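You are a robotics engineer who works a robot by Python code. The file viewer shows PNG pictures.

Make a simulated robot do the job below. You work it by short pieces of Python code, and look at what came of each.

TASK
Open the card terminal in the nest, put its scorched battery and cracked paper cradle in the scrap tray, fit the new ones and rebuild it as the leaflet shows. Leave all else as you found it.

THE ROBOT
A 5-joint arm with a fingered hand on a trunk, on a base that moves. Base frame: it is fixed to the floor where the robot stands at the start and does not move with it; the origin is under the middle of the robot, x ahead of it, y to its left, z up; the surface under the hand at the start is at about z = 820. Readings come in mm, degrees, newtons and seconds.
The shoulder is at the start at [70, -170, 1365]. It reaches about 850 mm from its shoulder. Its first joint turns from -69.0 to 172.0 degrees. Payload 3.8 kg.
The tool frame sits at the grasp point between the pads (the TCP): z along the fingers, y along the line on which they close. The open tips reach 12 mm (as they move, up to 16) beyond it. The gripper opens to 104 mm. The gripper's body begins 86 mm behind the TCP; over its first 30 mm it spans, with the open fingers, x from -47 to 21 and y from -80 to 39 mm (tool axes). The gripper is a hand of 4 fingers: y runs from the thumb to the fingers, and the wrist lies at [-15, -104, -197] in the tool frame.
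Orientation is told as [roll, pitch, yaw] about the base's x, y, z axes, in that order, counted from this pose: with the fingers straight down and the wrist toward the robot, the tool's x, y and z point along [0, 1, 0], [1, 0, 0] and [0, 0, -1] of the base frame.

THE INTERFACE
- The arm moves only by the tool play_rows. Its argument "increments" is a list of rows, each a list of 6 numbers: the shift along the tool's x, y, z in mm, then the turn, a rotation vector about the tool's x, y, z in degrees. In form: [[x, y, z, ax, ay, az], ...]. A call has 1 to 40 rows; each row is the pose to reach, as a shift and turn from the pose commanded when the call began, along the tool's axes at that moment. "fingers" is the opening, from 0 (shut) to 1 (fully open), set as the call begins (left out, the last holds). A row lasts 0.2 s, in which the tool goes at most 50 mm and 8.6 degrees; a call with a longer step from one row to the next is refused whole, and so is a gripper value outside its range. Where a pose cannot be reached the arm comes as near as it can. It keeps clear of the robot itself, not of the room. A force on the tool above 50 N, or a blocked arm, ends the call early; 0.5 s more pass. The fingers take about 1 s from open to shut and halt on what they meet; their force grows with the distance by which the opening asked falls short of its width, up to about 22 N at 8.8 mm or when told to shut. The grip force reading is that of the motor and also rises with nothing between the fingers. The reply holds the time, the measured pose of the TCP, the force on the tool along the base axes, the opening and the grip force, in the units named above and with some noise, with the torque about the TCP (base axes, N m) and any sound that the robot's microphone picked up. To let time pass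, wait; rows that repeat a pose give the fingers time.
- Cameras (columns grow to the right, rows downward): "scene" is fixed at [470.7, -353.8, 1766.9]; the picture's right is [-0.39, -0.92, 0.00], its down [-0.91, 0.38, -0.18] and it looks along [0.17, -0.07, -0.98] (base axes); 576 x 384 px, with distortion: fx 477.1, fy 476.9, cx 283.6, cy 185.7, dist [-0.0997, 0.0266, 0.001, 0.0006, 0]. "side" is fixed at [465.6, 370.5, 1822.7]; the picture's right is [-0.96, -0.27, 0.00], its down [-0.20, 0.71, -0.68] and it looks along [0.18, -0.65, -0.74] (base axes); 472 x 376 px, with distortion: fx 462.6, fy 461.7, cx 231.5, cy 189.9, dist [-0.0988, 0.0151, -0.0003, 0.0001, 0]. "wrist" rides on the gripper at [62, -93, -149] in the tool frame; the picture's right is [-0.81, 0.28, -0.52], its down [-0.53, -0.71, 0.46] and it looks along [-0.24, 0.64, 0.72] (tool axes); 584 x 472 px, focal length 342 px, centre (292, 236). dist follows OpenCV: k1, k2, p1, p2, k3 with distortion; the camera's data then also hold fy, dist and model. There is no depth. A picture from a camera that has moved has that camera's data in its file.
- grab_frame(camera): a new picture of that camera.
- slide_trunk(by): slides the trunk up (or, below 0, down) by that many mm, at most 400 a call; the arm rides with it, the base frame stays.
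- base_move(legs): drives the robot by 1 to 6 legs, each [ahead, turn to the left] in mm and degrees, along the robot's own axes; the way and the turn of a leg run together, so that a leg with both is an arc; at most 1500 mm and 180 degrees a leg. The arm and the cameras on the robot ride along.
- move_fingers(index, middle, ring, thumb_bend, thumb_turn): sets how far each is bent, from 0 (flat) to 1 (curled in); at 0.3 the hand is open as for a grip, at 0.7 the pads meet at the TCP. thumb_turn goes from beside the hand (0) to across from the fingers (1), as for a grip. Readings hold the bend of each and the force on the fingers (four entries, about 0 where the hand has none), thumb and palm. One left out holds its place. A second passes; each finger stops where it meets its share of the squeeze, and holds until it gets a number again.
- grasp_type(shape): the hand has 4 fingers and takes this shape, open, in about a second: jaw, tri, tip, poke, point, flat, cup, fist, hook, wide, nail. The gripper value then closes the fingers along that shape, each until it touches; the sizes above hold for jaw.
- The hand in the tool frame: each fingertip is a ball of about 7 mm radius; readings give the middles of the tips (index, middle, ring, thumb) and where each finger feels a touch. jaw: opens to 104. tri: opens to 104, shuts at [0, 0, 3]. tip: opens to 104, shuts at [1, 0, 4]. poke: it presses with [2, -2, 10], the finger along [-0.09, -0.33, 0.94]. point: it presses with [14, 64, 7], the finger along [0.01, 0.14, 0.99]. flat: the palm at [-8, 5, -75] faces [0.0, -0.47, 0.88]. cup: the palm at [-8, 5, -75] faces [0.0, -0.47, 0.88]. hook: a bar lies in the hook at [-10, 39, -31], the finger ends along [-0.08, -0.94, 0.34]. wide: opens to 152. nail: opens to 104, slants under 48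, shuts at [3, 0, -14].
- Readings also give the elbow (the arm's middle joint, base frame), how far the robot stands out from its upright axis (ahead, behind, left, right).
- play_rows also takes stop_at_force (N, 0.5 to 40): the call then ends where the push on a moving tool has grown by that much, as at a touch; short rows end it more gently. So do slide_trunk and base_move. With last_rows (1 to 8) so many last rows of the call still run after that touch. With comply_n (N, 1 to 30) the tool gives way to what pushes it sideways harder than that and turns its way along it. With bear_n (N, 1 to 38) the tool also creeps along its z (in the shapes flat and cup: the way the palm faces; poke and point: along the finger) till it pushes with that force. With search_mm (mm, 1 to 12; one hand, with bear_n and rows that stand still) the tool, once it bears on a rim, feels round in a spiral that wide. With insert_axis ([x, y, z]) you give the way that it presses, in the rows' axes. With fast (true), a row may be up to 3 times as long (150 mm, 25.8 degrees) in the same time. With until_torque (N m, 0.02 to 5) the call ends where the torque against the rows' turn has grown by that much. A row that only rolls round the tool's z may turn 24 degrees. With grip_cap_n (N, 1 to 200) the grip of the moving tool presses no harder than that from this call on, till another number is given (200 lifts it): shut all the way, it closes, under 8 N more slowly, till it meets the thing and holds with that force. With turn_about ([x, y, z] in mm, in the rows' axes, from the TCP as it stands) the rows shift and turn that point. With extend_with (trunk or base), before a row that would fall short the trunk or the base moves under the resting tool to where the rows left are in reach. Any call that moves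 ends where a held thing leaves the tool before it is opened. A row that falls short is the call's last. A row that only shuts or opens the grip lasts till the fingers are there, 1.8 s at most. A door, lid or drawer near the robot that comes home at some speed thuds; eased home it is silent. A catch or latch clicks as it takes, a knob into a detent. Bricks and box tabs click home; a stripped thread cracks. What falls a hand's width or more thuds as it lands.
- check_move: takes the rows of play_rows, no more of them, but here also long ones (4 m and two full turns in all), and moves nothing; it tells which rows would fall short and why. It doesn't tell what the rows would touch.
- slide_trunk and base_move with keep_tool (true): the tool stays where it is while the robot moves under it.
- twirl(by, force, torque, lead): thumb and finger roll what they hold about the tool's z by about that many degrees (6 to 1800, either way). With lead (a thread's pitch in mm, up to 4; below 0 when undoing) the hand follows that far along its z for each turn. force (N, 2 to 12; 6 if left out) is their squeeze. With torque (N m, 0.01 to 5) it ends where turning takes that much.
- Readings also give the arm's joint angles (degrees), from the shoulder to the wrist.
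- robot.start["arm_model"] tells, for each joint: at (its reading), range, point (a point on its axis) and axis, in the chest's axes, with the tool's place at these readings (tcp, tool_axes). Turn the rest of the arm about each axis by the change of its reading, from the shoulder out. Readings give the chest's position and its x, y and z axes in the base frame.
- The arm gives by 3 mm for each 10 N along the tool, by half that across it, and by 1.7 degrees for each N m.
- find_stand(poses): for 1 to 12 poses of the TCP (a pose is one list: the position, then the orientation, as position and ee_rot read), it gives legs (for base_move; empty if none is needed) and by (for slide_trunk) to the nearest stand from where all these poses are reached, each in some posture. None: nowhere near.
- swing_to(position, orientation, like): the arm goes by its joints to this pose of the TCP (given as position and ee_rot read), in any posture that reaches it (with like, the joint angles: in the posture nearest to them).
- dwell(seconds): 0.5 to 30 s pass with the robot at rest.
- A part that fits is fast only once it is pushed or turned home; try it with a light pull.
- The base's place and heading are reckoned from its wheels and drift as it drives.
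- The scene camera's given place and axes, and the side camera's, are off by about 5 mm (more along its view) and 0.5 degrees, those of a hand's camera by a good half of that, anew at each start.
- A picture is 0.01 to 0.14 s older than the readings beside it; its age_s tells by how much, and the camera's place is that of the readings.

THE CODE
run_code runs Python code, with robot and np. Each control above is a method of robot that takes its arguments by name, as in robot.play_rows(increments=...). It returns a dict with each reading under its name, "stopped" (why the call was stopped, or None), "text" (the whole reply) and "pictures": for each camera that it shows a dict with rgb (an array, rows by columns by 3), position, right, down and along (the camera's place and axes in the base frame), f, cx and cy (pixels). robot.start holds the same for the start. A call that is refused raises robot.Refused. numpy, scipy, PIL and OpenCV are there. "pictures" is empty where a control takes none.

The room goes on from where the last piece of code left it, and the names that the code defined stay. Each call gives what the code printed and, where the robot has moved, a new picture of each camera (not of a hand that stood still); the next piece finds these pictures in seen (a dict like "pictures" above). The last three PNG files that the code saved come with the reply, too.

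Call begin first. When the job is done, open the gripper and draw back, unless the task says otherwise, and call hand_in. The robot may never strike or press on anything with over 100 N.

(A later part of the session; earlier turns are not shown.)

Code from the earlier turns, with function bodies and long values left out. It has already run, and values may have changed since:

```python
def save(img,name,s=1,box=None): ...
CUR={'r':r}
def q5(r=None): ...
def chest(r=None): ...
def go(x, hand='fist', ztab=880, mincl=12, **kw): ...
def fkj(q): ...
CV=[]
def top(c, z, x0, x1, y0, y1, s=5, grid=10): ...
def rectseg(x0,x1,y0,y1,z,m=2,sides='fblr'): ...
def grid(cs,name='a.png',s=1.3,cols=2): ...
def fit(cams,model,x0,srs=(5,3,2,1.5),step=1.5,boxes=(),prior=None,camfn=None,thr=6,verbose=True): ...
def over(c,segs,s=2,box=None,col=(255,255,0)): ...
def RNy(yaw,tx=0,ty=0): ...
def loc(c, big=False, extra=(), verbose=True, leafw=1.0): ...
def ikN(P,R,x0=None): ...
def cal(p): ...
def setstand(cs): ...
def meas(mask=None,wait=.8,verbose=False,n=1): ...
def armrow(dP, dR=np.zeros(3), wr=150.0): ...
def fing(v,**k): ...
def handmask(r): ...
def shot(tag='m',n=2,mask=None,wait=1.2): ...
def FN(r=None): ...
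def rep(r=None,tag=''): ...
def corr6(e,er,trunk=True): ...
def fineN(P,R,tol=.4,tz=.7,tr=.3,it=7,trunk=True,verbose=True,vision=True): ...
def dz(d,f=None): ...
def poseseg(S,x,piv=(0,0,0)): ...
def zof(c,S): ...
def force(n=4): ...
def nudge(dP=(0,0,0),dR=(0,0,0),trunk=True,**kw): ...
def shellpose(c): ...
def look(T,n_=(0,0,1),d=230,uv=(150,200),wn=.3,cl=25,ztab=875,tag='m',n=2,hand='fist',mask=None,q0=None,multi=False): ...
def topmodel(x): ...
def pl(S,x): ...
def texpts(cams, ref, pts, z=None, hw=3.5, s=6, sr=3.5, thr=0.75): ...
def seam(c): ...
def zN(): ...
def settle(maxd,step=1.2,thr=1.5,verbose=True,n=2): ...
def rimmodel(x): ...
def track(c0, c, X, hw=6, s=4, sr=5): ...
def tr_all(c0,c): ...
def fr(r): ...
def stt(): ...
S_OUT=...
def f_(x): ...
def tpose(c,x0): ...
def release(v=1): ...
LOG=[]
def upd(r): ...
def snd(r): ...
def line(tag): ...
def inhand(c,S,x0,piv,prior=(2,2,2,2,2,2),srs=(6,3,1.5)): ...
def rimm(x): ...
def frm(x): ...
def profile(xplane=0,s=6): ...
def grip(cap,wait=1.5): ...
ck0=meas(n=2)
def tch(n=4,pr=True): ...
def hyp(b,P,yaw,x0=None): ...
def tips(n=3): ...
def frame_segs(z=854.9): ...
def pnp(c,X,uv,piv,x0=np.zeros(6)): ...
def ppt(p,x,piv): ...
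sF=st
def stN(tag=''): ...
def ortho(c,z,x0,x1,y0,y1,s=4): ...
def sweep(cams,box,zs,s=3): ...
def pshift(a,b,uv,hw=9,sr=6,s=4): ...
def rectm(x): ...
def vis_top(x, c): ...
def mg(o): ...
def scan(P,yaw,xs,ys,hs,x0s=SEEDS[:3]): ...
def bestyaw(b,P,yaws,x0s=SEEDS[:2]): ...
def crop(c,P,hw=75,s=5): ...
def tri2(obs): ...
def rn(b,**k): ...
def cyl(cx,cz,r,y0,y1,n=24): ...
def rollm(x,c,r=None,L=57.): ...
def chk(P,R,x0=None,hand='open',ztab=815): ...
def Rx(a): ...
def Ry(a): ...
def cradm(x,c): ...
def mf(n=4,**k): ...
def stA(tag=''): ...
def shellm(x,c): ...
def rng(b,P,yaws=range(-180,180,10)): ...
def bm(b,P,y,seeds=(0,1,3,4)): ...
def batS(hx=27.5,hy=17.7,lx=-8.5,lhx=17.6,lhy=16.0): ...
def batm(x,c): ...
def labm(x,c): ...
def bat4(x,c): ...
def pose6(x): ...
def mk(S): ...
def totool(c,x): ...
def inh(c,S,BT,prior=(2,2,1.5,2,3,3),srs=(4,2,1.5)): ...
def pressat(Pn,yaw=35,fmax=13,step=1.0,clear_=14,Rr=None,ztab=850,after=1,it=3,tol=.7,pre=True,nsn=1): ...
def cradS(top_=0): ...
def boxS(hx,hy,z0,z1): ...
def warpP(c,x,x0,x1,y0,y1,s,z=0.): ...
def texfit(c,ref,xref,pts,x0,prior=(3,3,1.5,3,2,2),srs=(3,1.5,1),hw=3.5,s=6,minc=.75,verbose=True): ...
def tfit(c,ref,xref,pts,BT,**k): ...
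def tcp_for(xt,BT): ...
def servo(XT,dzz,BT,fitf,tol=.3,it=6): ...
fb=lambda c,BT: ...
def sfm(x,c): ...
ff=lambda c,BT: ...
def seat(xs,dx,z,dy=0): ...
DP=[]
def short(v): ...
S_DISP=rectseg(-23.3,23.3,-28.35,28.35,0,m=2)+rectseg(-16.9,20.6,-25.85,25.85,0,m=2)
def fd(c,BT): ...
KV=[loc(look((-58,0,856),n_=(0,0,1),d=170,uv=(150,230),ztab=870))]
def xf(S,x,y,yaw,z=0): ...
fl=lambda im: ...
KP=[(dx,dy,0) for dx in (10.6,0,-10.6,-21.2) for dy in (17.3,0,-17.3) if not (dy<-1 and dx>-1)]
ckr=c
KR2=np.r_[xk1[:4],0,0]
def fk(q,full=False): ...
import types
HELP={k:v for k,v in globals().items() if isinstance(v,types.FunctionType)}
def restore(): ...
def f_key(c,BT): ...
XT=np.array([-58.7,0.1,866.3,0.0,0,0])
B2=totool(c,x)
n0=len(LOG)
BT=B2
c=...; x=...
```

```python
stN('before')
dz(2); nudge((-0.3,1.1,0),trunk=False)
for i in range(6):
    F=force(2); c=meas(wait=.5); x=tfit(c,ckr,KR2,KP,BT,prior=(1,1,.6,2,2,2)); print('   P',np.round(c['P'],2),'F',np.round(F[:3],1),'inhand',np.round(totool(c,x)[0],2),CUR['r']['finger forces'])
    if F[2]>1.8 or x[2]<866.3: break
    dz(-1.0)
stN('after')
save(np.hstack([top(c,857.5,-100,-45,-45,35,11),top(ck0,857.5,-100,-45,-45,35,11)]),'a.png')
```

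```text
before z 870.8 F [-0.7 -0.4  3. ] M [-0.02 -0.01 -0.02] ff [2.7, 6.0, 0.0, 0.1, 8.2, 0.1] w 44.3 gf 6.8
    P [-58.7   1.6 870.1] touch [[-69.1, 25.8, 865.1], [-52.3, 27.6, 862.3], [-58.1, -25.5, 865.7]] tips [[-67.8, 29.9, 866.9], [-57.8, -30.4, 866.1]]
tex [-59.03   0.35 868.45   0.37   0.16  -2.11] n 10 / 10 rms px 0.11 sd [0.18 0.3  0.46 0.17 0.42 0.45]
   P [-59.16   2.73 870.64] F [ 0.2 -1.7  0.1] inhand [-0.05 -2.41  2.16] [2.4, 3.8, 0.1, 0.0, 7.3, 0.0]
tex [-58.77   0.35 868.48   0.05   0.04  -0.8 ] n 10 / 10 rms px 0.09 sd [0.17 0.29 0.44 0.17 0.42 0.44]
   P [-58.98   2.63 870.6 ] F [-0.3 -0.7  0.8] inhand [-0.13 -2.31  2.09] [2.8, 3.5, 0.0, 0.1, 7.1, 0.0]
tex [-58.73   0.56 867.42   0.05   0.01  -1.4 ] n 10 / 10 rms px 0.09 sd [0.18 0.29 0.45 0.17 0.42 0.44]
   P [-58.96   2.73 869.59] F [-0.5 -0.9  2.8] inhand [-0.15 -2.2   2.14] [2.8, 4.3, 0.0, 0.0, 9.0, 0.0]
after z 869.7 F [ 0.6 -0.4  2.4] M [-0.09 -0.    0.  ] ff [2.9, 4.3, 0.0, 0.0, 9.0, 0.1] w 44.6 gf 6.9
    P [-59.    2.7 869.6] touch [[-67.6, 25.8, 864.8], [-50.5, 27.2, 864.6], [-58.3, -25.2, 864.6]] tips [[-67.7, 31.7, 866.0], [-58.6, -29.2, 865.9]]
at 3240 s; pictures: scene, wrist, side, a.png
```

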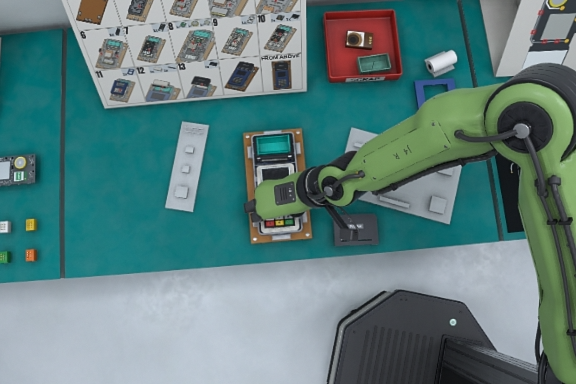

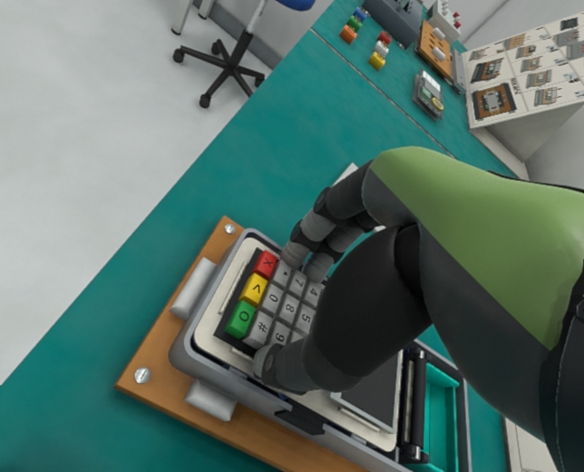

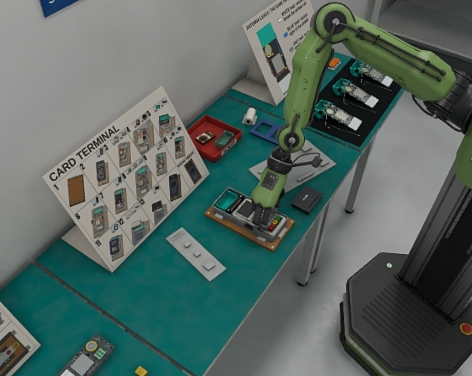

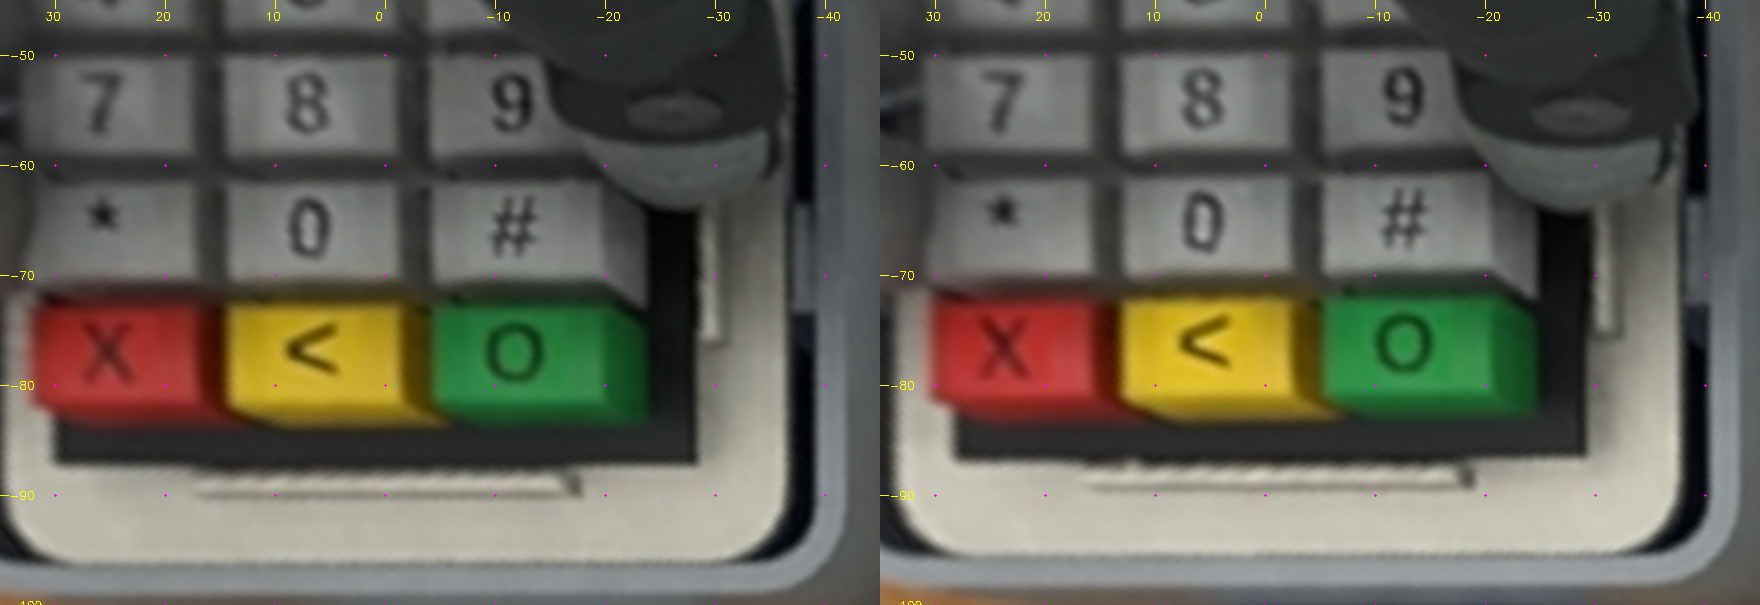

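```python
n0=len(LOG)
dz(1.0); sF('eased'); release(0.52); sF('open')
c=meas(); x=texfit(c,ckr,KR2,KP,x,prior=(2,2,2,2,3,3)); print(c['P'])
dz(25); c2=meas(); x=texfit(c2,ckr,KR2,KP,x,prior=(2,2,2,2,3,3)); print(LOG[n0:])
save(np.hstack([top(c,857.5,-100,-45,-45,35,11),top(c2,857.5,-100,-45,-45,35,11)]),'a.png')
```

```text
eased z 870.2 F [-0.6 -0.9  0.8] M [ 0.01  0.01 -0.04] ff [2.6, 5.7, 0.0, 0.1, 6.9, 0.1] w 43.7 gf 7.4
released w 54.2 [0.0, 0.1, 0.0, 0.1, 0.2, 0.0] []
open z 869.6 F [ 0.3 -0.8  0. ] M [-0.   -0.03 -0.01] ff [0.0, 0.1, 0.1, 0.0, 0.2, 0.1] w 54.2 gf 0.0
tex [-58.56  -0.51 866.82   0.07   0.14  -0.01] n 10 / 10 rms px 0.08 sd [0.24 0.4  0.62 0.17 0.46 0.44]
[-58.82   2.62 869.86]
tex [-58.46  -0.25 866.52   0.22   0.13   0.14] n 10 / 10 rms px 0.07 sd [0.25 0.41 0.74 0.18 0.55 0.52]
[]
at 3247 s; pictures: scene, wrist, side, a.png
```

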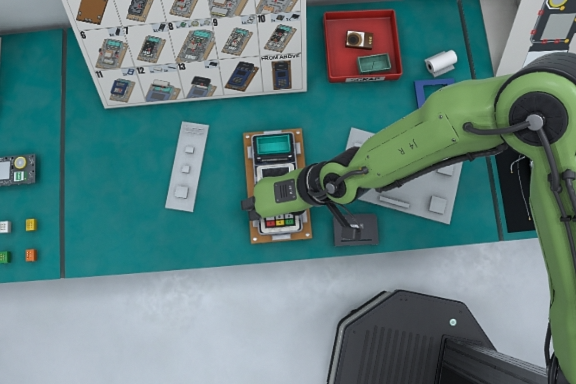

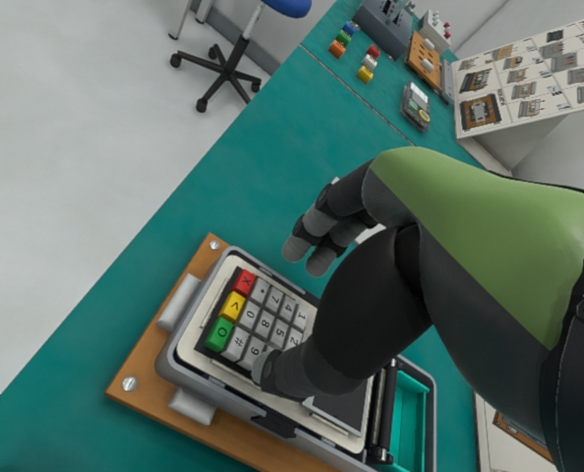

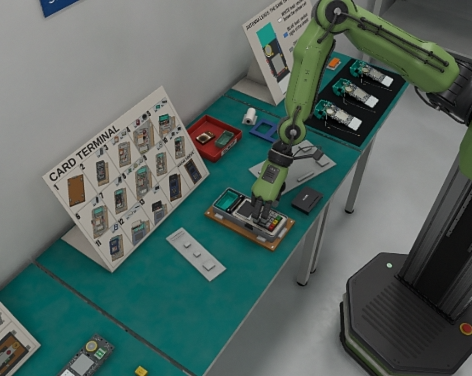

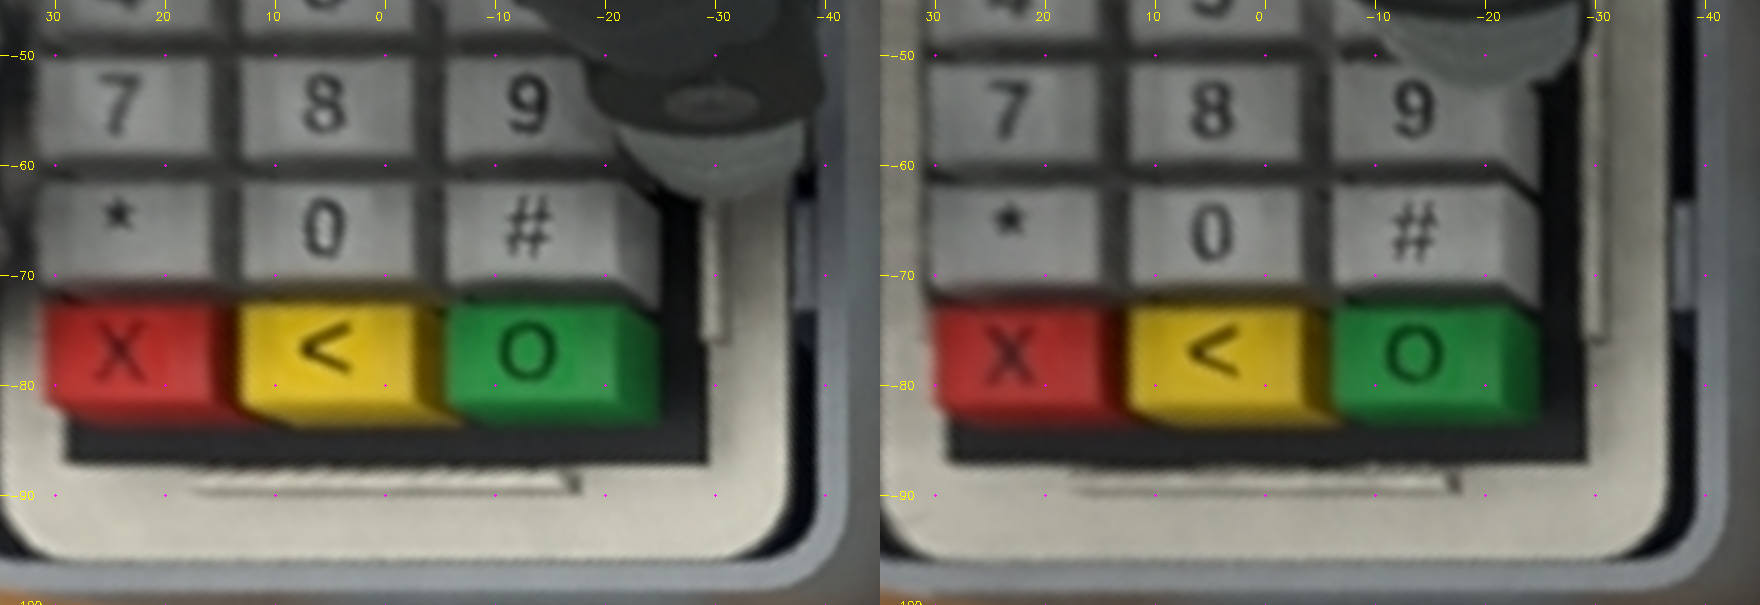

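```python
dz(30); upd(robot.grasp_type(shape='fist'))
KV2=[loc(look((-35,0,860),n_=(0,0,1),d=200,uv=(150,230),ztab=872))]
xq=texfit(KV2[0],ckr,KR2,KP,x,prior=(2,2,2,2,3,3)); xq=fit(KV2,mk(S_DISP),[5.2,0,860,0,0,0],prior=[2,2,1,2,2,2])
xsh=fit(KV2,shellm,[0,0,0])
save(top(KV2[0],857.5,-105,60,-50,50,6),'a.png')
print(len(CV)); 
L=[(i,round(cc['r']['time']),np.round(cc['P']).astype(int).tolist(),cc['r']['shape'],round(cc['r']['width']),round(cc['r']['finger_force'])) for i,cc in enumerate(CV) if cc['r']['shape']=='tri' and cc['r']['time']<900]
for l in L: print(l)
print([(np.round(s_[0],1).tolist(),np.round(s_[1],1).tolist()) for s_ in S_OUT])
```

```text
look [ -57.73  142.96   78.86   25.71   96.69 1190.04] [-0.1  -0.45  0.02  0.47  7.25  0.89] [24.8, 'table']
loc [ 0.48  0.1  -0.95 -0.01  0.   -0.06] edges 177 mad 0.10 leaf 5 mad 0.48 sd [0.14 0.07 0.17]
tex [-58.06  -0.12 866.44   0.16  -0.29  -0.21] n 10 / 10 rms px 0.09 sd [0.12 0.12 0.5  0.22 0.74 0.77]
fit [  5.89   0.86 859.74   0.27  -0.47  -0.32] n 230 mad 0.21 inl 0.78 sd [0.05 0.08 0.32 0.17 0.46 0.61]
fit [-0.34  0.54  0.1 ] n 594 mad 0.23 inl 0.78 sd [0.05 0.02 0.02]
651
(51, 303, [70, -1, 905], 'tri', 98, 0)
(52, 306, [68, 0, 900], 'tri', 98, 0)
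(53, 309, [69, 1, 901], 'tri', 98, 0)
(54, 311, [68, 1, 901], 'tri', 98, 0)
(55, 313, [68, -1, 899], 'tri', 98, 0)
(56, 315, [68, 0, 901], 'tri', 98, 0)
(57, 316, [67, 1, 900], 'tri', 98, 0)
(58, 319, [68, 0, 900], 'tri', 98, 0)
(59, 323, [68, 0, 867], 'tri', 98, 0)
(60, 328, [68, 0, 867], 'tri', 87, 8)
(61, 329, [69, 0, 870], 'tri', 87, 8)
(62, 332, [68, 0, 871], 'tri', 86, 14)
(63, 333, [67, 0, 871], 'tri', 86, 14)
(64, 336, [68, 1, 871], 'tri', 87, 14)
(65, 339, [68, -1, 871], 'tri', 87, 14)
(66, 342, [68, 0, 871], 'tri', 86, 14)
(67, 345, [68, 0, 871], 'tri', 88, 14)
(68, 348, [68, 1, 872], 'tri', 88, 14)
(69, 351, [68, 0, 873], 'tri', 86, 14)
(70, 354, [68, 1, 875], 'tri', 86, 14)
(71, 356, [69, 0, 876], 'tri', 86, 14)
(72, 360, [69, 1, 873], 'tri', 86, 14)
(73, 366, [69, 1, 872], 'tri', 98, 0)
(82, 418, [68, 1, 931], 'tri', 104, 0)
(83, 420, [65, 0, 896], 'tri', 104, 0)
(84, 422, [66, 1, 894], 'tri', 104, 0)
(85, 424, [65, 1, 895], 'tri', 104, 0)
(86, 427, [66, 1, 867], 'tri', 104, 0)
(87, 432, [66, 1, 868], 'tri', 90, 16)
(88, 434, [66, 1, 868], 'tri', 89, 16)
(89, 437, [68, 1, 868], 'tri', 89, 16)
(90, 439, [68, 1, 867], 'tri', 89, 16)
(91, 441, [68, 1, 867], 'tri', 89, 16)
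(92, 443, [70, 1, 868], 'tri', 90, 16)
(93, 445, [70, 1, 868], 'tri', 90, 15)
(94, 446, [70, 1, 868], 'tri', 90, 16)
(95, 450, [71, 1, 868], 'tri', 89, 16)
(96, 452, [71, 1, 869], 'tri', 89, 16)
(97, 455, [71, 1, 871], 'tri', 89, 16)
(98, 457, [71, 1, 872], 'tri', 89, 16)
(99, 463, [70, 2, 911], 'tri', 88, 16)
(100, 471, [-104, -144, 925], 'tri', 90, 16)
(101, 474, [-104, -142, 870], 'tri', 90, 16)
(102, 475, [-104, -143, 870], 'tri', 89, 16)
(103, 484, [-103, -143, 835], 'tri', 89, 16)
(104, 488, [-104, -143, 874], 'tri', 103, 0)
(108, 521, [3, 0, 931], 'tri', 104, 0)
(109, 523, [2, 0, 889], 'tri', 104, 0)
(110, 524, [2, 1, 889], 'tri', 104, 0)
(111, 527, [3, 1, 866], 'tri', 104, 0)
(112, 532, [3, 1, 866], 'tri', 81, 14)
(113, 535, [3, 1, 866], 'tri', 79, 14)
(114, 537, [2, 1, 867], 'tri', 80, 14)
(115, 540, [3, 1, 867], 'tri', 80, 14)
(116, 542, [4, 1, 868], 'tri', 80, 13)
(117, 544, [4, 0, 868], 'tri', 80, 15)
(118, 547, [4, 0, 868], 'tri', 80, 14)
(119, 549, [4, 1, 868], 'tri', 80, 14)
(120, 551, [5, 0, 869], 'tri', 80, 14)
(121, 553, [5, 0, 870], 'tri', 80, 15)
(122, 556, [5, 0, 868], 'tri', 80, 14)
(123, 558, [6, 1, 868], 'tri', 78, 14)
(124, 561, [6, 1, 869], 'tri', 79, 14)
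(125, 563, [8, 1, 869], 'tri', 79, 14)
(126, 565, [8, 0, 868], 'tri', 80, 14)
(127, 567, [8, 1, 869], 'tri', 80, 14)
(128, 578, [4, 2, 865], 'tri', 79, 14)
(129, 580, [4, 1, 864], 'tri', 103, 0)
(130, 600, [-69, 0, 904], 'tri', 96, 0)
(131, 602, [-69, 1, 885], 'tri', 96, 0)
(132, 604, [-69, 1, 885], 'tri', 96, 0)
(133, 607, [-69, 0, 883], 'tri', 96, 0)
(134, 610, [-68, 0, 866], 'tri', 96, 0)
(135, 615, [-68, 1, 866], 'tri', 80, 15)
(148, 675, [34, -2, 934], 'tri', 102, 0)
(149, 678, [35, -2, 900], 'tri', 102, 0)
(150, 685, [36, -2, 855], 'tri', 80, 6)
(151, 689, [35, -1, 855], 'tri', 79, 6)
(152, 691, [35, -1, 855], 'tri', 79, 6)
(153, 693, [35, 0, 854], 'tri', 79, 6)
(154, 696, [35, 0, 854], 'tri', 80, 6)
(155, 698, [35, 1, 854], 'tri', 81, 6)
(156, 701, [35, 2, 855], 'tri', 81, 6)
(157, 703, [35, 3, 854], 'tri', 78, 6)
(158, 706, [35, 3, 853], 'tri', 78, 6)
(159, 708, [35, 2, 852], 'tri', 78, 6)
(160, 711, [36, 3, 850], 'tri', 77, 6)
(161, 713, [35, 2, 849], 'tri', 77, 6)
(162, 715, [35, 2, 849], 'tri', 77, 6)
(163, 718, [36, 1, 847], 'tri', 78, 6)
(164, 721, [35, 2, 846], 'tri', 80, 6)
(165, 727, [35, 2, 846], 'tri', 98, 0)
(166, 729, [35, 2, 889], 'tri', 98, 0)
(171, 752, [-69, 0, 864], 'tri', 98, 0)
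(172, 754, [-69, 0, 864], 'tri', 78, 22)
(179, 806, [87, -345, 876], 'tri', 104, 0)
(191, 882, [30, -108, 945], 'tri', 67, 0)
(192, 887, [-57, 2, 906], 'tri', 62, 0)
(193, 890, [-57, 0, 880], 'tri', 62, 0)
(194, 892, [-57, 0, 878], 'tri', 62, 0)
(195, 894, [-58, 1, 881], 'tri', 62, 0)
(196, 896, [-58, 0, 870], 'tri', 62, 0)
(197, 898, [-57, 0, 867], 'tri', 62, 0)
[([-88.0, 42.0, 864.0], [36.0, 42.0, 864.0]), ([-88.0, -42.0, 864.0], [36.0, -42.0, 864.0]), ([-98.5, -32.0, 864.0], [-98.5, 32.0, 864.0]), ([-12.0, -23.9, 864.0], [-12.0, 23.9, 864.0]), ([26.3, -23.9, 864.0], [26.3, 23.9, 864.0]), ([-10.0, 25.9, 864.0], [24.3, 25.9, 864.0]), ([-10.0, -25.9, 864.0], [24.3, -25.9, 864.0])]
at 3254 s; pictures: scene, wrist, side, a.png
```

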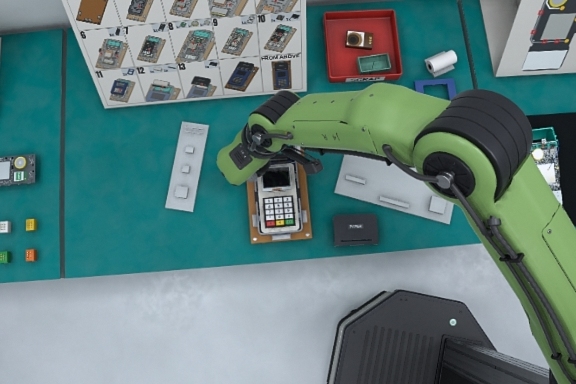

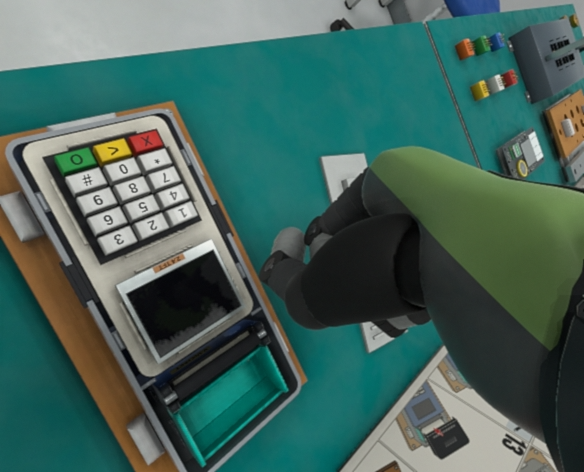

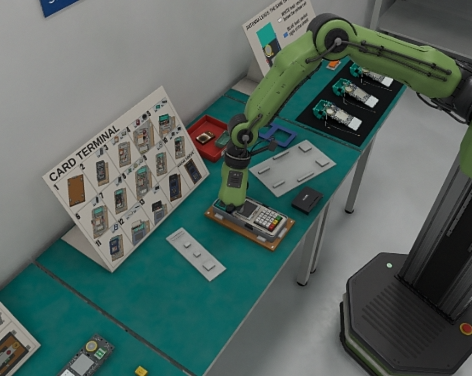

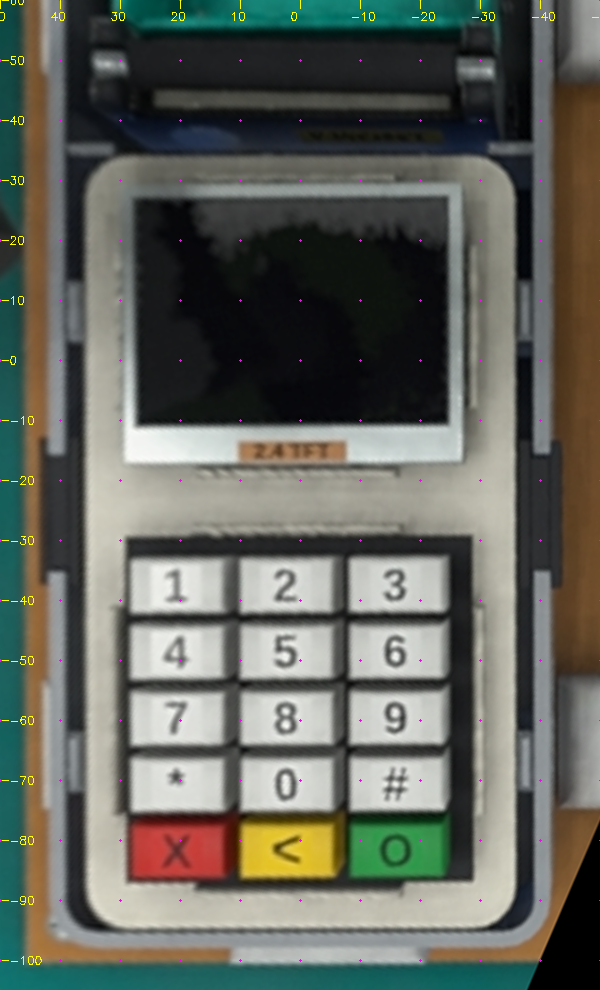

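```python
for i in range(169,182): cc=CV[i]; print(i,round(cc['r']['time']),np.round(cc['P'],1),cc['r']['shape'],cc['r']['width'],cc['r']['finger_force'],cc['r']['fingertips'] if cc['r']['shape']!='fist' else '')
grid([CV[i] for i in (171,173,175,176,177,178)],'a.png',1.0,3)
grid([CV[i] for i in (179,180,181,170)],'b.png',1.4,2)
```

```text
169 741 [-68.5  -0.3 863.9] fingers 103.7 0.0 [[9.3, 59.2, 3.1], [-8.8, 57.8, 4.2], [-25.1, -8.7, -15.3], [-0.5, -60.1, 0.9]]
170 747 [-68.7   2.7 867.4] fingers 104.0 5.0 [[9.3, 59.2, 3.1], [-8.8, 57.8, 4.2], [-26.9, 2.5, -5.1], [-0.5, -60.1, 0.9]]
171 752 [-68.8   0.1 863.8] tri 98.3 0.1 [[9.3, 59.2, 3.1], [-8.8, 57.8, 4.2], [-24.9, -6.3, -54.8], [-0.5, -60.1, 0.9]]
172 754 [-68.9  -0.1 863.6] tri 78.4 22.0 [[8.9, 48.0, 3.5], [-9.3, 48.0, 4.2], [-24.9, -5.2, -64.9], [-0.1, -44.5, 3.8]]
173 771 [-68.8  -0.8 876.3] fingers 78.3 22.4 [[8.9, 48.0, 3.5], [-9.3, 48.0, 4.2], [-27.4, 10.9, -0.2], [-0.1, -44.5, 3.8]]
174 778 [-68.4  -0.4 910.7] fingers 78.2 21.4 [[8.9, 48.0, 3.5], [-9.3, 48.0, 4.2], [-23.8, -18.3, -37.7], [-0.8, -45.1, 2.6]]
175 789 [  86.3 -343.7  925.6] fingers 78.2 21.4 [[8.9, 48.0, 3.5], [-9.3, 48.0, 4.2], [-23.8, -18.3, -37.7], [-0.8, -45.1, 2.6]]
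176 792 [  87.4 -344.3  870.3] fingers 78.2 21.5 [[8.9, 48.0, 3.5], [-9.3, 48.0, 4.2], [-23.8, -18.3, -37.7], [-0.8, -45.1, 2.6]]
177 794 [  87.1 -344.7  869.5] fingers 78.2 22.3 [[8.9, 48.0, 3.5], [-9.3, 48.0, 4.2], [-23.8, -18.3, -37.7], [-0.8, -45.1, 2.6]]
178 802 [  87.9 -344.9  832.2] fingers 78.2 23.5 [[8.9, 48.0, 3.5], [-9.3, 48.0, 4.2], [-23.8, -18.3, -37.7], [-0.8, -45.1, 2.6]]
179 806 [  87.4 -345.1  875.8] tri 103.5 0.2 [[8.2, 58.1, 2.9], [-8.9, 59.4, 3.9], [-25.0, -7.0, -55.1], [0.4, -59.9, 2.8]]
180 816 [ 32.9 -57.6 871.5] fist 0.0 0.0 
181 820 [ 48.7 -36.4 874.6] fist 0.0 0.1
at 3254 s; pictures: a.png, b.png
```

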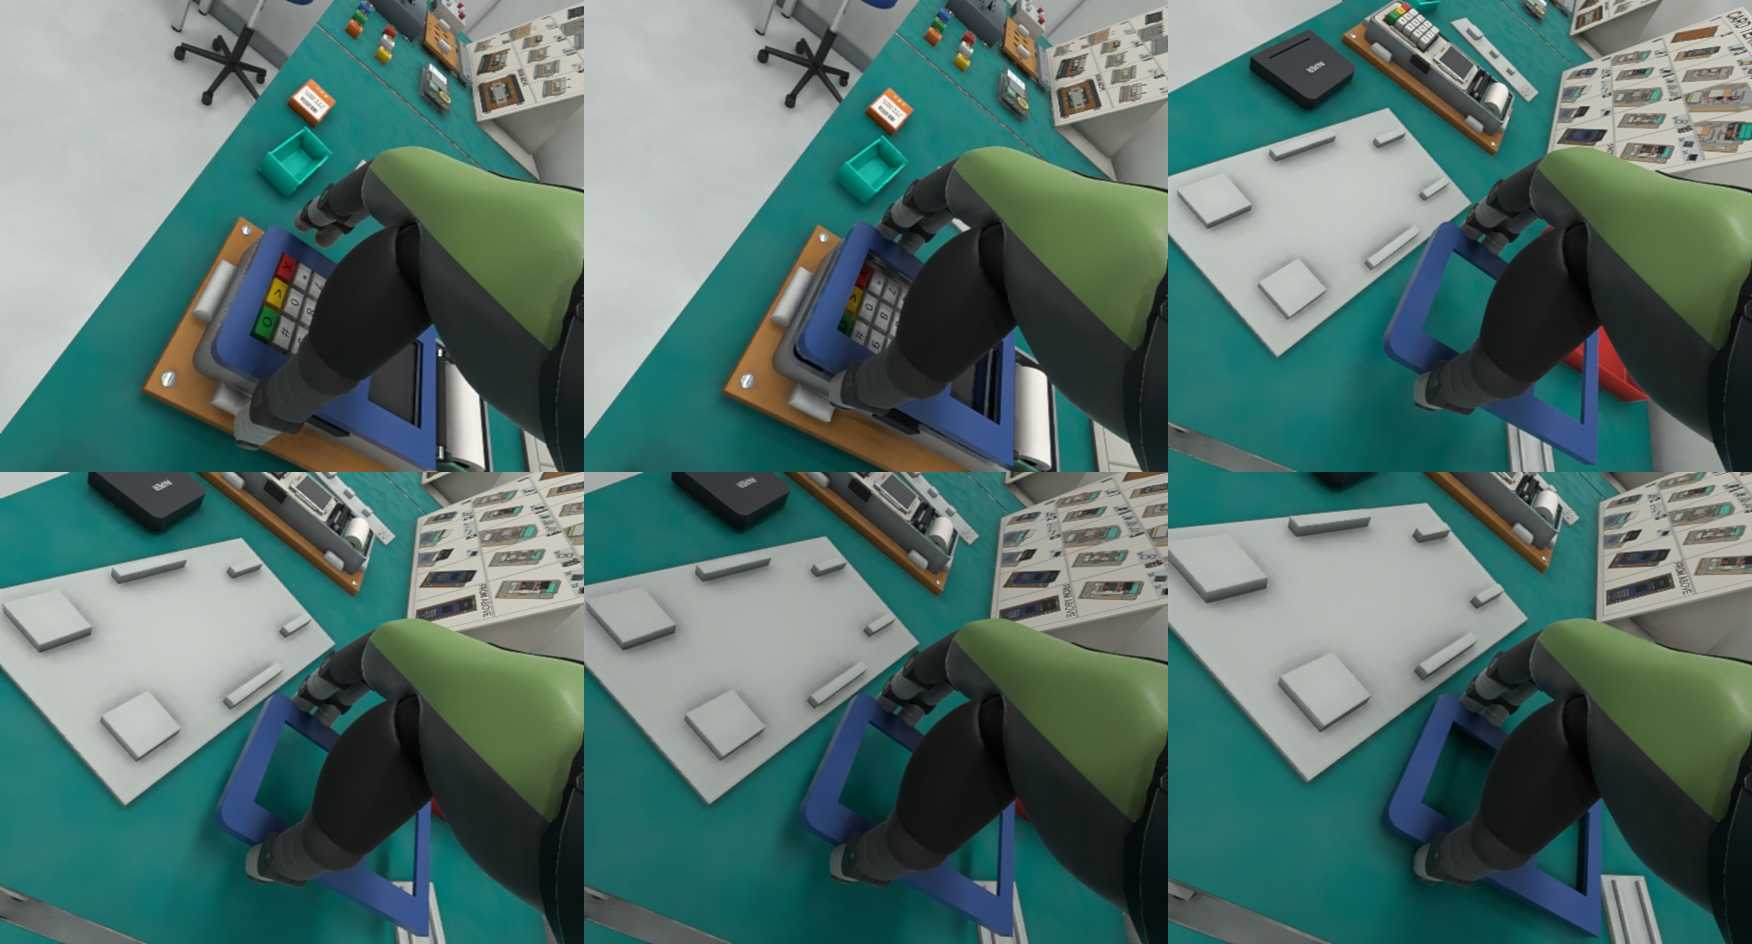

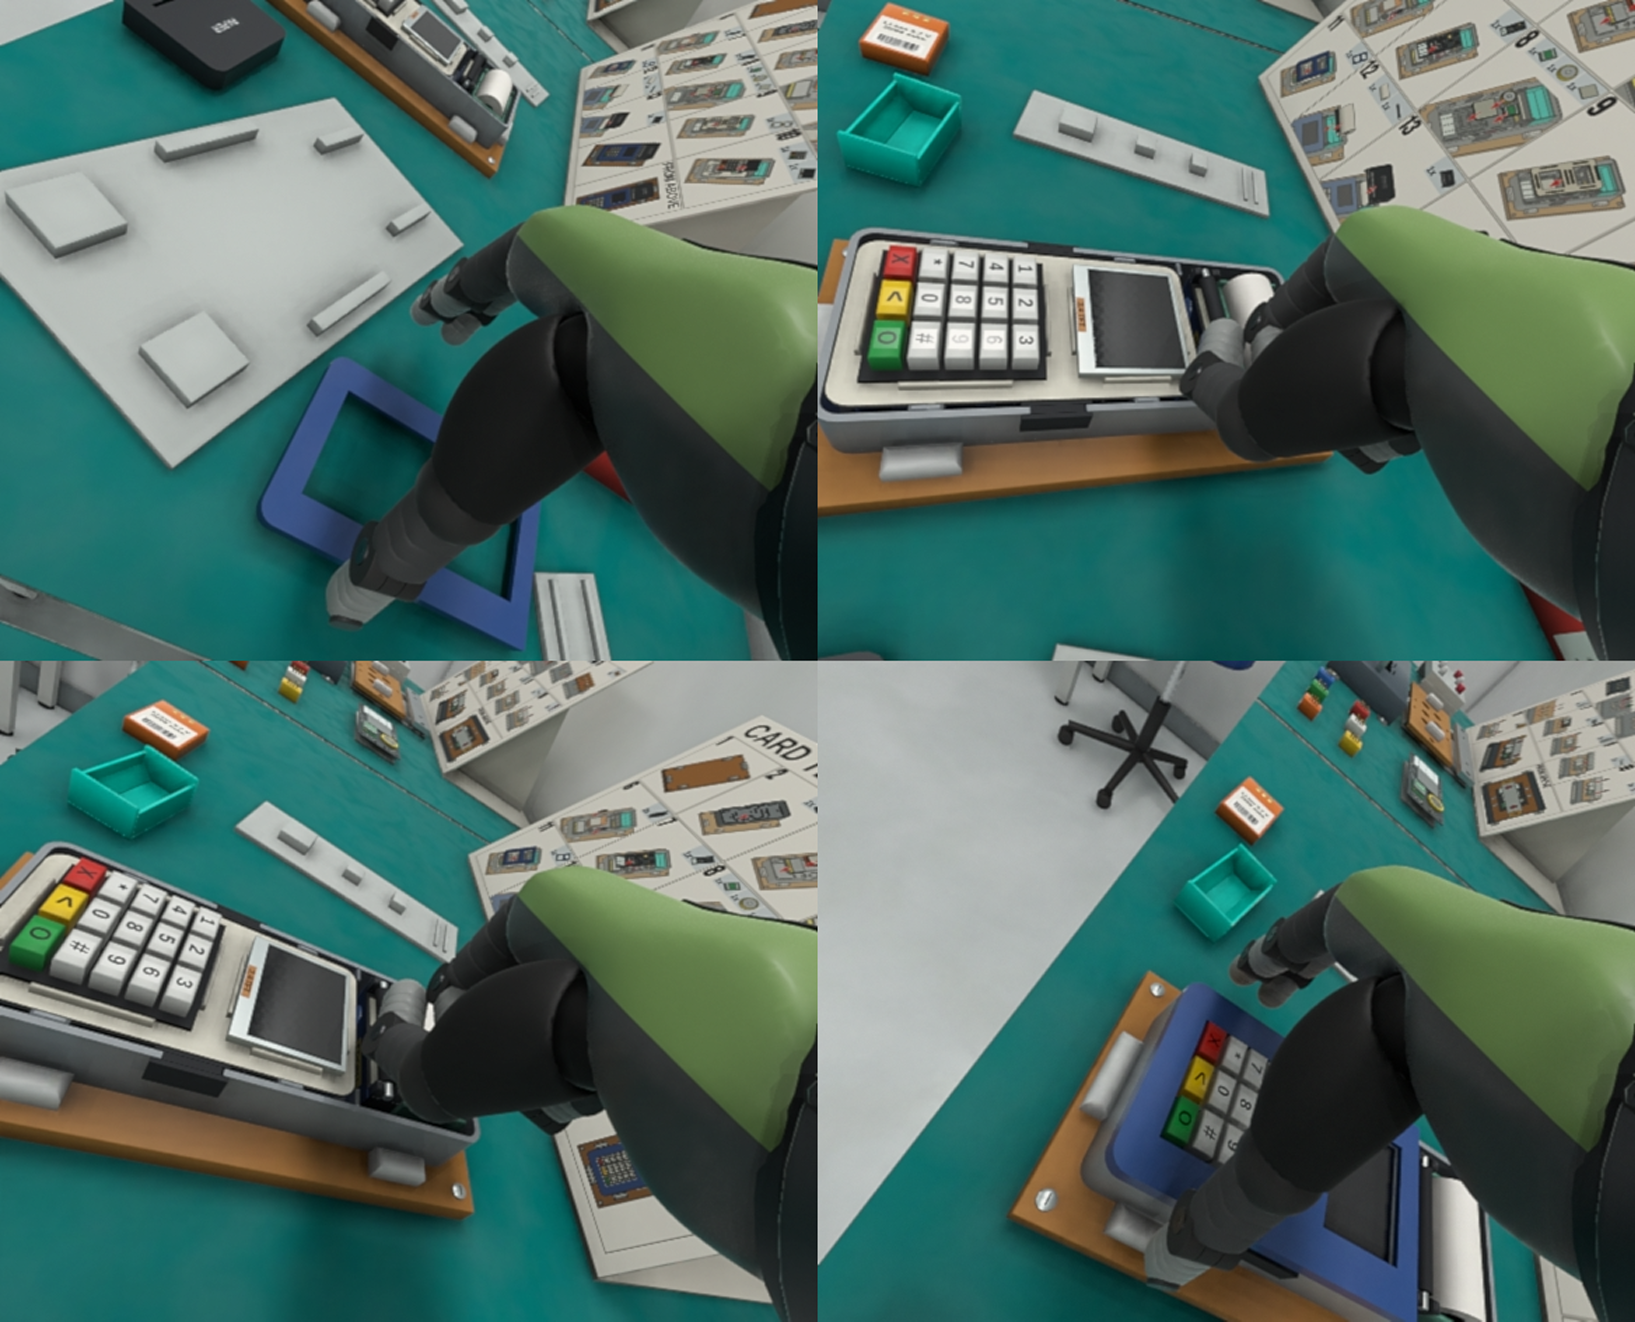

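```python
S_TOP=[(np.array(a)-[-55,0,864],np.array(b)-[-55,0,864]) for a,b in S_OUT]   # origin on top face at seat x=-55
xt0=fit([CV[179]],mk(S_TOP),[87.5+14,-345.5,832.5,0,0,0],prior=[3,3,1.5,3,1,1])
xts=fit([CV[171]],mk(S_TOP),[-55,0,864,0,0,0],prior=[3,3,.5,3,.3,.3])
xsT=np.r_[q5(CV[179]['r']),CV[179]['r']['chest position'][2]]
for z in (900,870,832.3): print(chk((xt0[0],xt0[1],z),RNy(90+xt0[3]),xsT))
save(over(CV[179],mk(S_TOP)(xt0,None),2),'a.png')
```

```text
fit [ 101.41 -344.46  831.04    0.09   -0.1     0.23] n 158 mad 0.06 inl 1.00 sd [0.11 0.14 0.36 0.07 0.25 0.22]
fit [-54.61  -0.59 863.88   0.32  -0.15  -0.06] n 159 mad 0.07 inl 1.00 sd [0.07 0.09 0.16 0.06 0.12 0.09]
([-56.9, 75.1, 67.6, 32.8, 61.3, 1398.0], 9.1, [72.0, 'table'])
([-56.9, 75.1, 67.5, 32.8, 61.3, 1368.0], 9.1, [42.0, 'table'])
([-56.9, 75.1, 67.5, 32.8, 61.3, 1330.3], 9.1, [4.3, 'table'])
at 3254 s; pictures: a.png
```

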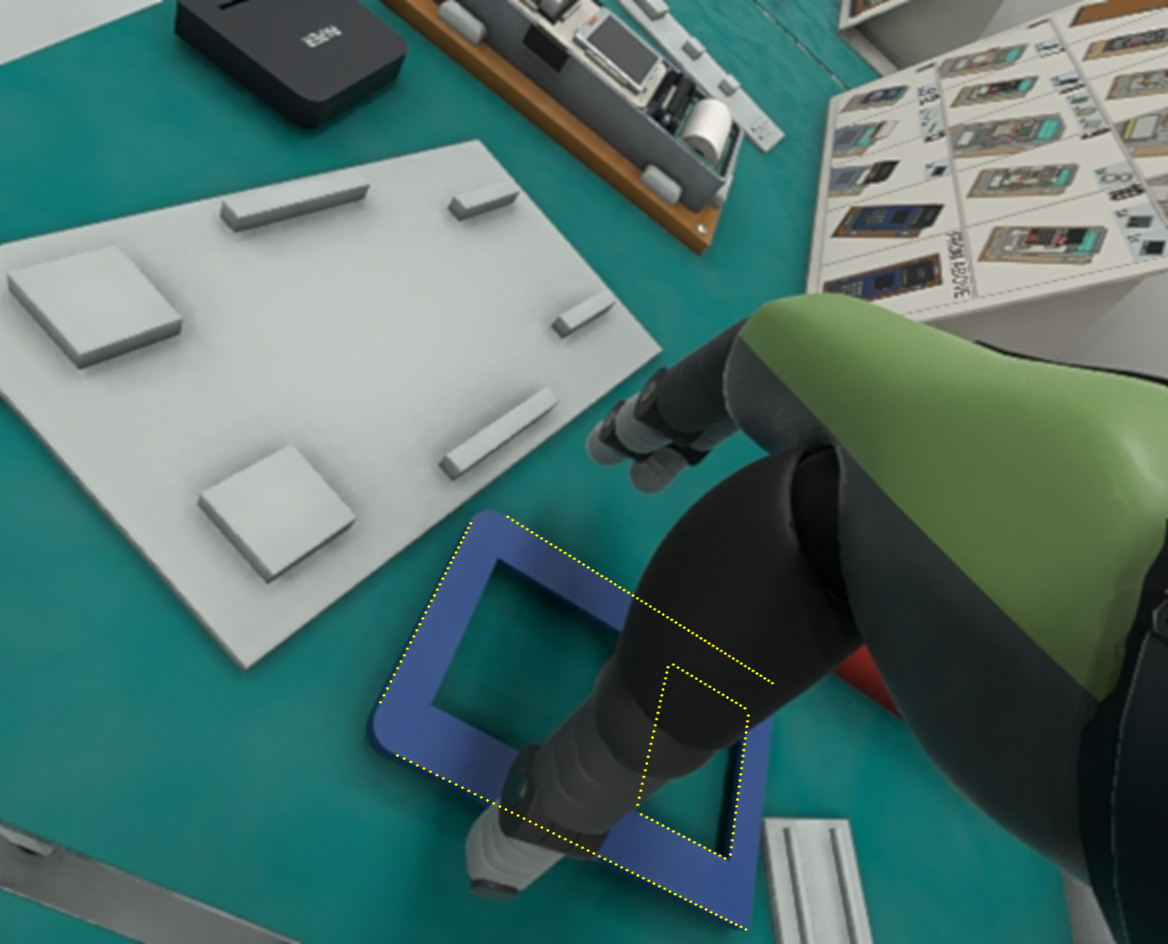

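```python
x0=np.r_[q5(),chest()[0][2]]
x=ikN((20,-200,930),RNy(85),xsT); print(chk((20,-200,930),RNy(85),xsT,ztab=880)); r=go(x,ztab=880)
upd(robot.grasp_type(shape='tri')); fing(0.93,grip_cap_n=200)
x=ikN((101.4,-345.5,872),RNy(90.1),xsT); r=go(x,hand='open',ztab=845); print(r['stopped'])
c=meas(verbose=True); print(c['P'])
xt1=fit([c],mk(S_TOP),xt0,prior=[3,3,1.5,3,1,1])
xt2=fit([c,DP[0],CV[179]],mk(S_TOP),xt0,prior=[3,3,2,3,1,1])
save(np.ascontiguousarray(warpP(c,xt1,-50,100,-50,50,7)[::-1,::-1]),'a.png'); T=tips()
```

```text
([-54.1, 85.3, 97.4, -0.4, 75.9, 1397.3], 11.9, [37.0, 'table'])
None
loc [ 0.47 -0.94 -0.51 -0.04  0.06  0.03] edges 314 mad 0.16 leaf 97 mad 0.12 sd [0.11 0.1  0.17]
[ 103.27 -348.54  871.67]
fit [ 101.88 -345.08  831.67   -0.01    0.15    0.04] n 152 mad 0.06 inl 1.00 sd [0.07 0.14 0.34 0.08 0.22 0.24]
fit [ 101.49 -344.52  831.14   -0.05   -0.21   -0.19] n 476 mad 0.15 inl 0.77 sd [0.06 0.04 0.07 0.05 0.1  0.1 ]
bend [0.32, 0.33, 0.95, 0.32, 0.97] idx [ 8.1 55.9  4.1] mid [-8.9 55.1  4.2] ring [-24.9  -6.8 -55.8] thb [ -0.5 -55.6   3.2]
at 3268 s; pictures: scene, wrist, side, a.png
```

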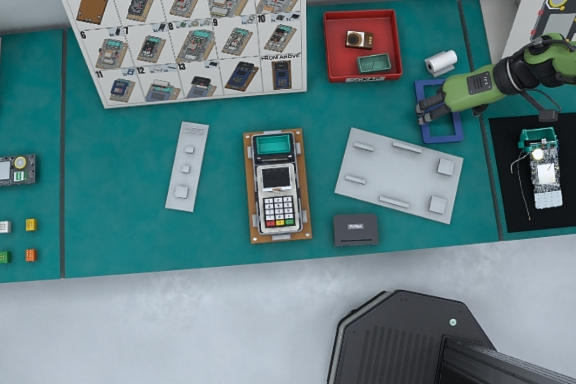

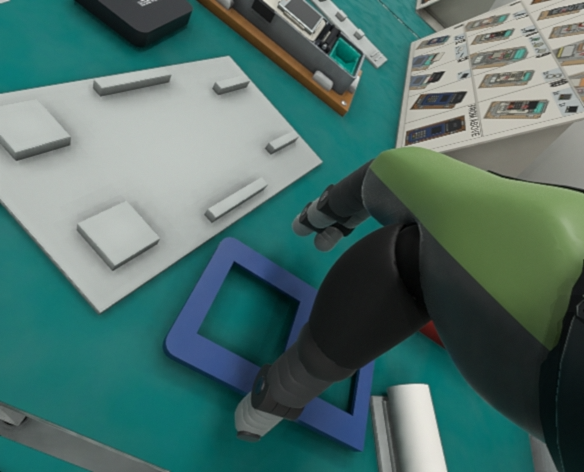

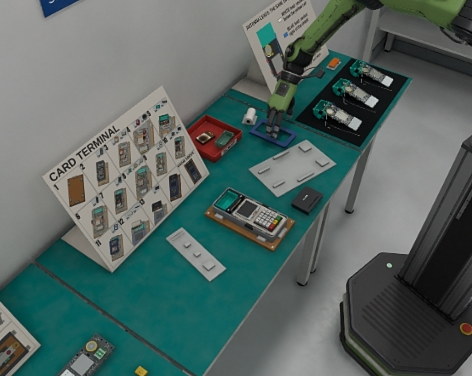

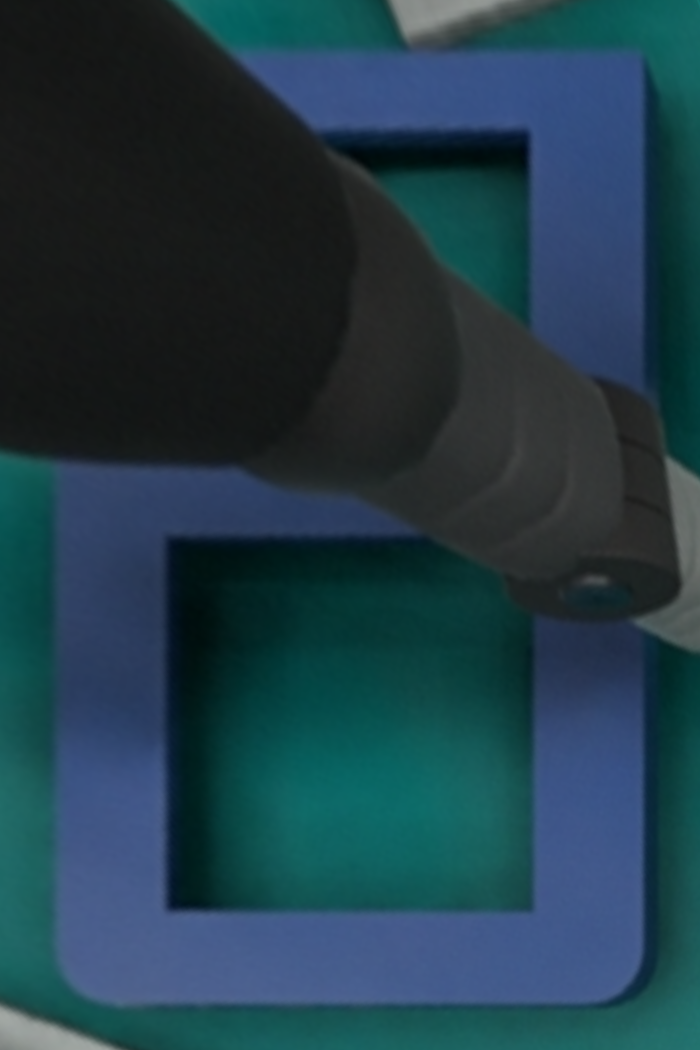

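```python
S_TOP=S_TOP[:7]+rectseg(-30.1,23.5,-26.2,26.2,0,m=2)+[([92.9,-40,0],[92.9,40,0])]
xt1=fit([c],mk(S_TOP),np.r_[xt1[:2],831.2,xt1[3],0,0],prior=[3,3,.3,3,.5,.5])
Pt=np.r_[xt1[:2],832.6]; Rt=RNy(90+xt1[3])
dz(-20); c=fineN(Pt+[0,0,18],Rt,tol=.4,tz=1.5,tr=.2,it=5)
xt1=fit([c],mk(S_TOP),xt1,prior=[3,3,.3,3,.5,.5]); print(totool(c,xt1)[0])
F=settle(c['P'][2]-835,step=4,thr=1.5)
F=settle(4,step=.8,thr=1.2)
c=meas(); xt1=fit([c],mk(S_TOP),xt1,prior=[3,3,1,3,.5,.5]); print(totool(c,xt1)[0],c['P']); stN('down')
```

```text
fit [ 101.85 -344.93  831.27   -0.05    0.34   -0.15] n 286 mad 0.10 inl 1.00 sd [0.05 0.06 0.12 0.06 0.11 0.12]
fine 5 err [-0.6  -0.5   0.01] [-0.04 -0.15 -0.13]
fit [ 101.83 -345.    831.18   -0.      0.31   -0.  ] n 271 mad 0.11 inl 0.99 sd [0.05 0.07 0.12 0.06 0.12 0.1 ]
[-0.53  0.46 19.44]
settle 848.1:0.5 841.9:-0.6 838.9:-0.1 834.7:-0.4 F [-0.22  0.03 -0.4   0.    0.    0.  ]
settle 834.6:-0.1 834.8:0.6 832.7:0.3 832.0:2.9 F [ 0.19 -0.99  2.85  0.16 -0.03 -0.01]
fit [ 102.27 -344.03  831.31   -0.01    0.29   -0.11] n 257 mad 0.10 inl 0.97 sd [0.05 0.1  0.17 0.06 0.13 0.11]
[-0.25  0.39  0.37] [ 102.02 -344.41  831.68]
down z 832.6 F [ 0.6 -0.8  2.2] M [ 0.13 -0.03 -0.03] ff [0.0, 3.1, 0.0, 0.1, 0.0, 0.1] w 96.7 gf 0.2
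    P [ 102.2 -344.1  831.9] touch [[112.5, -286.4, 820.9]] tips [[94.3, -288.1, 828.0], [102.6, -399.7, 828.6]]
at 3286 s; pictures: scene, wrist, side
```

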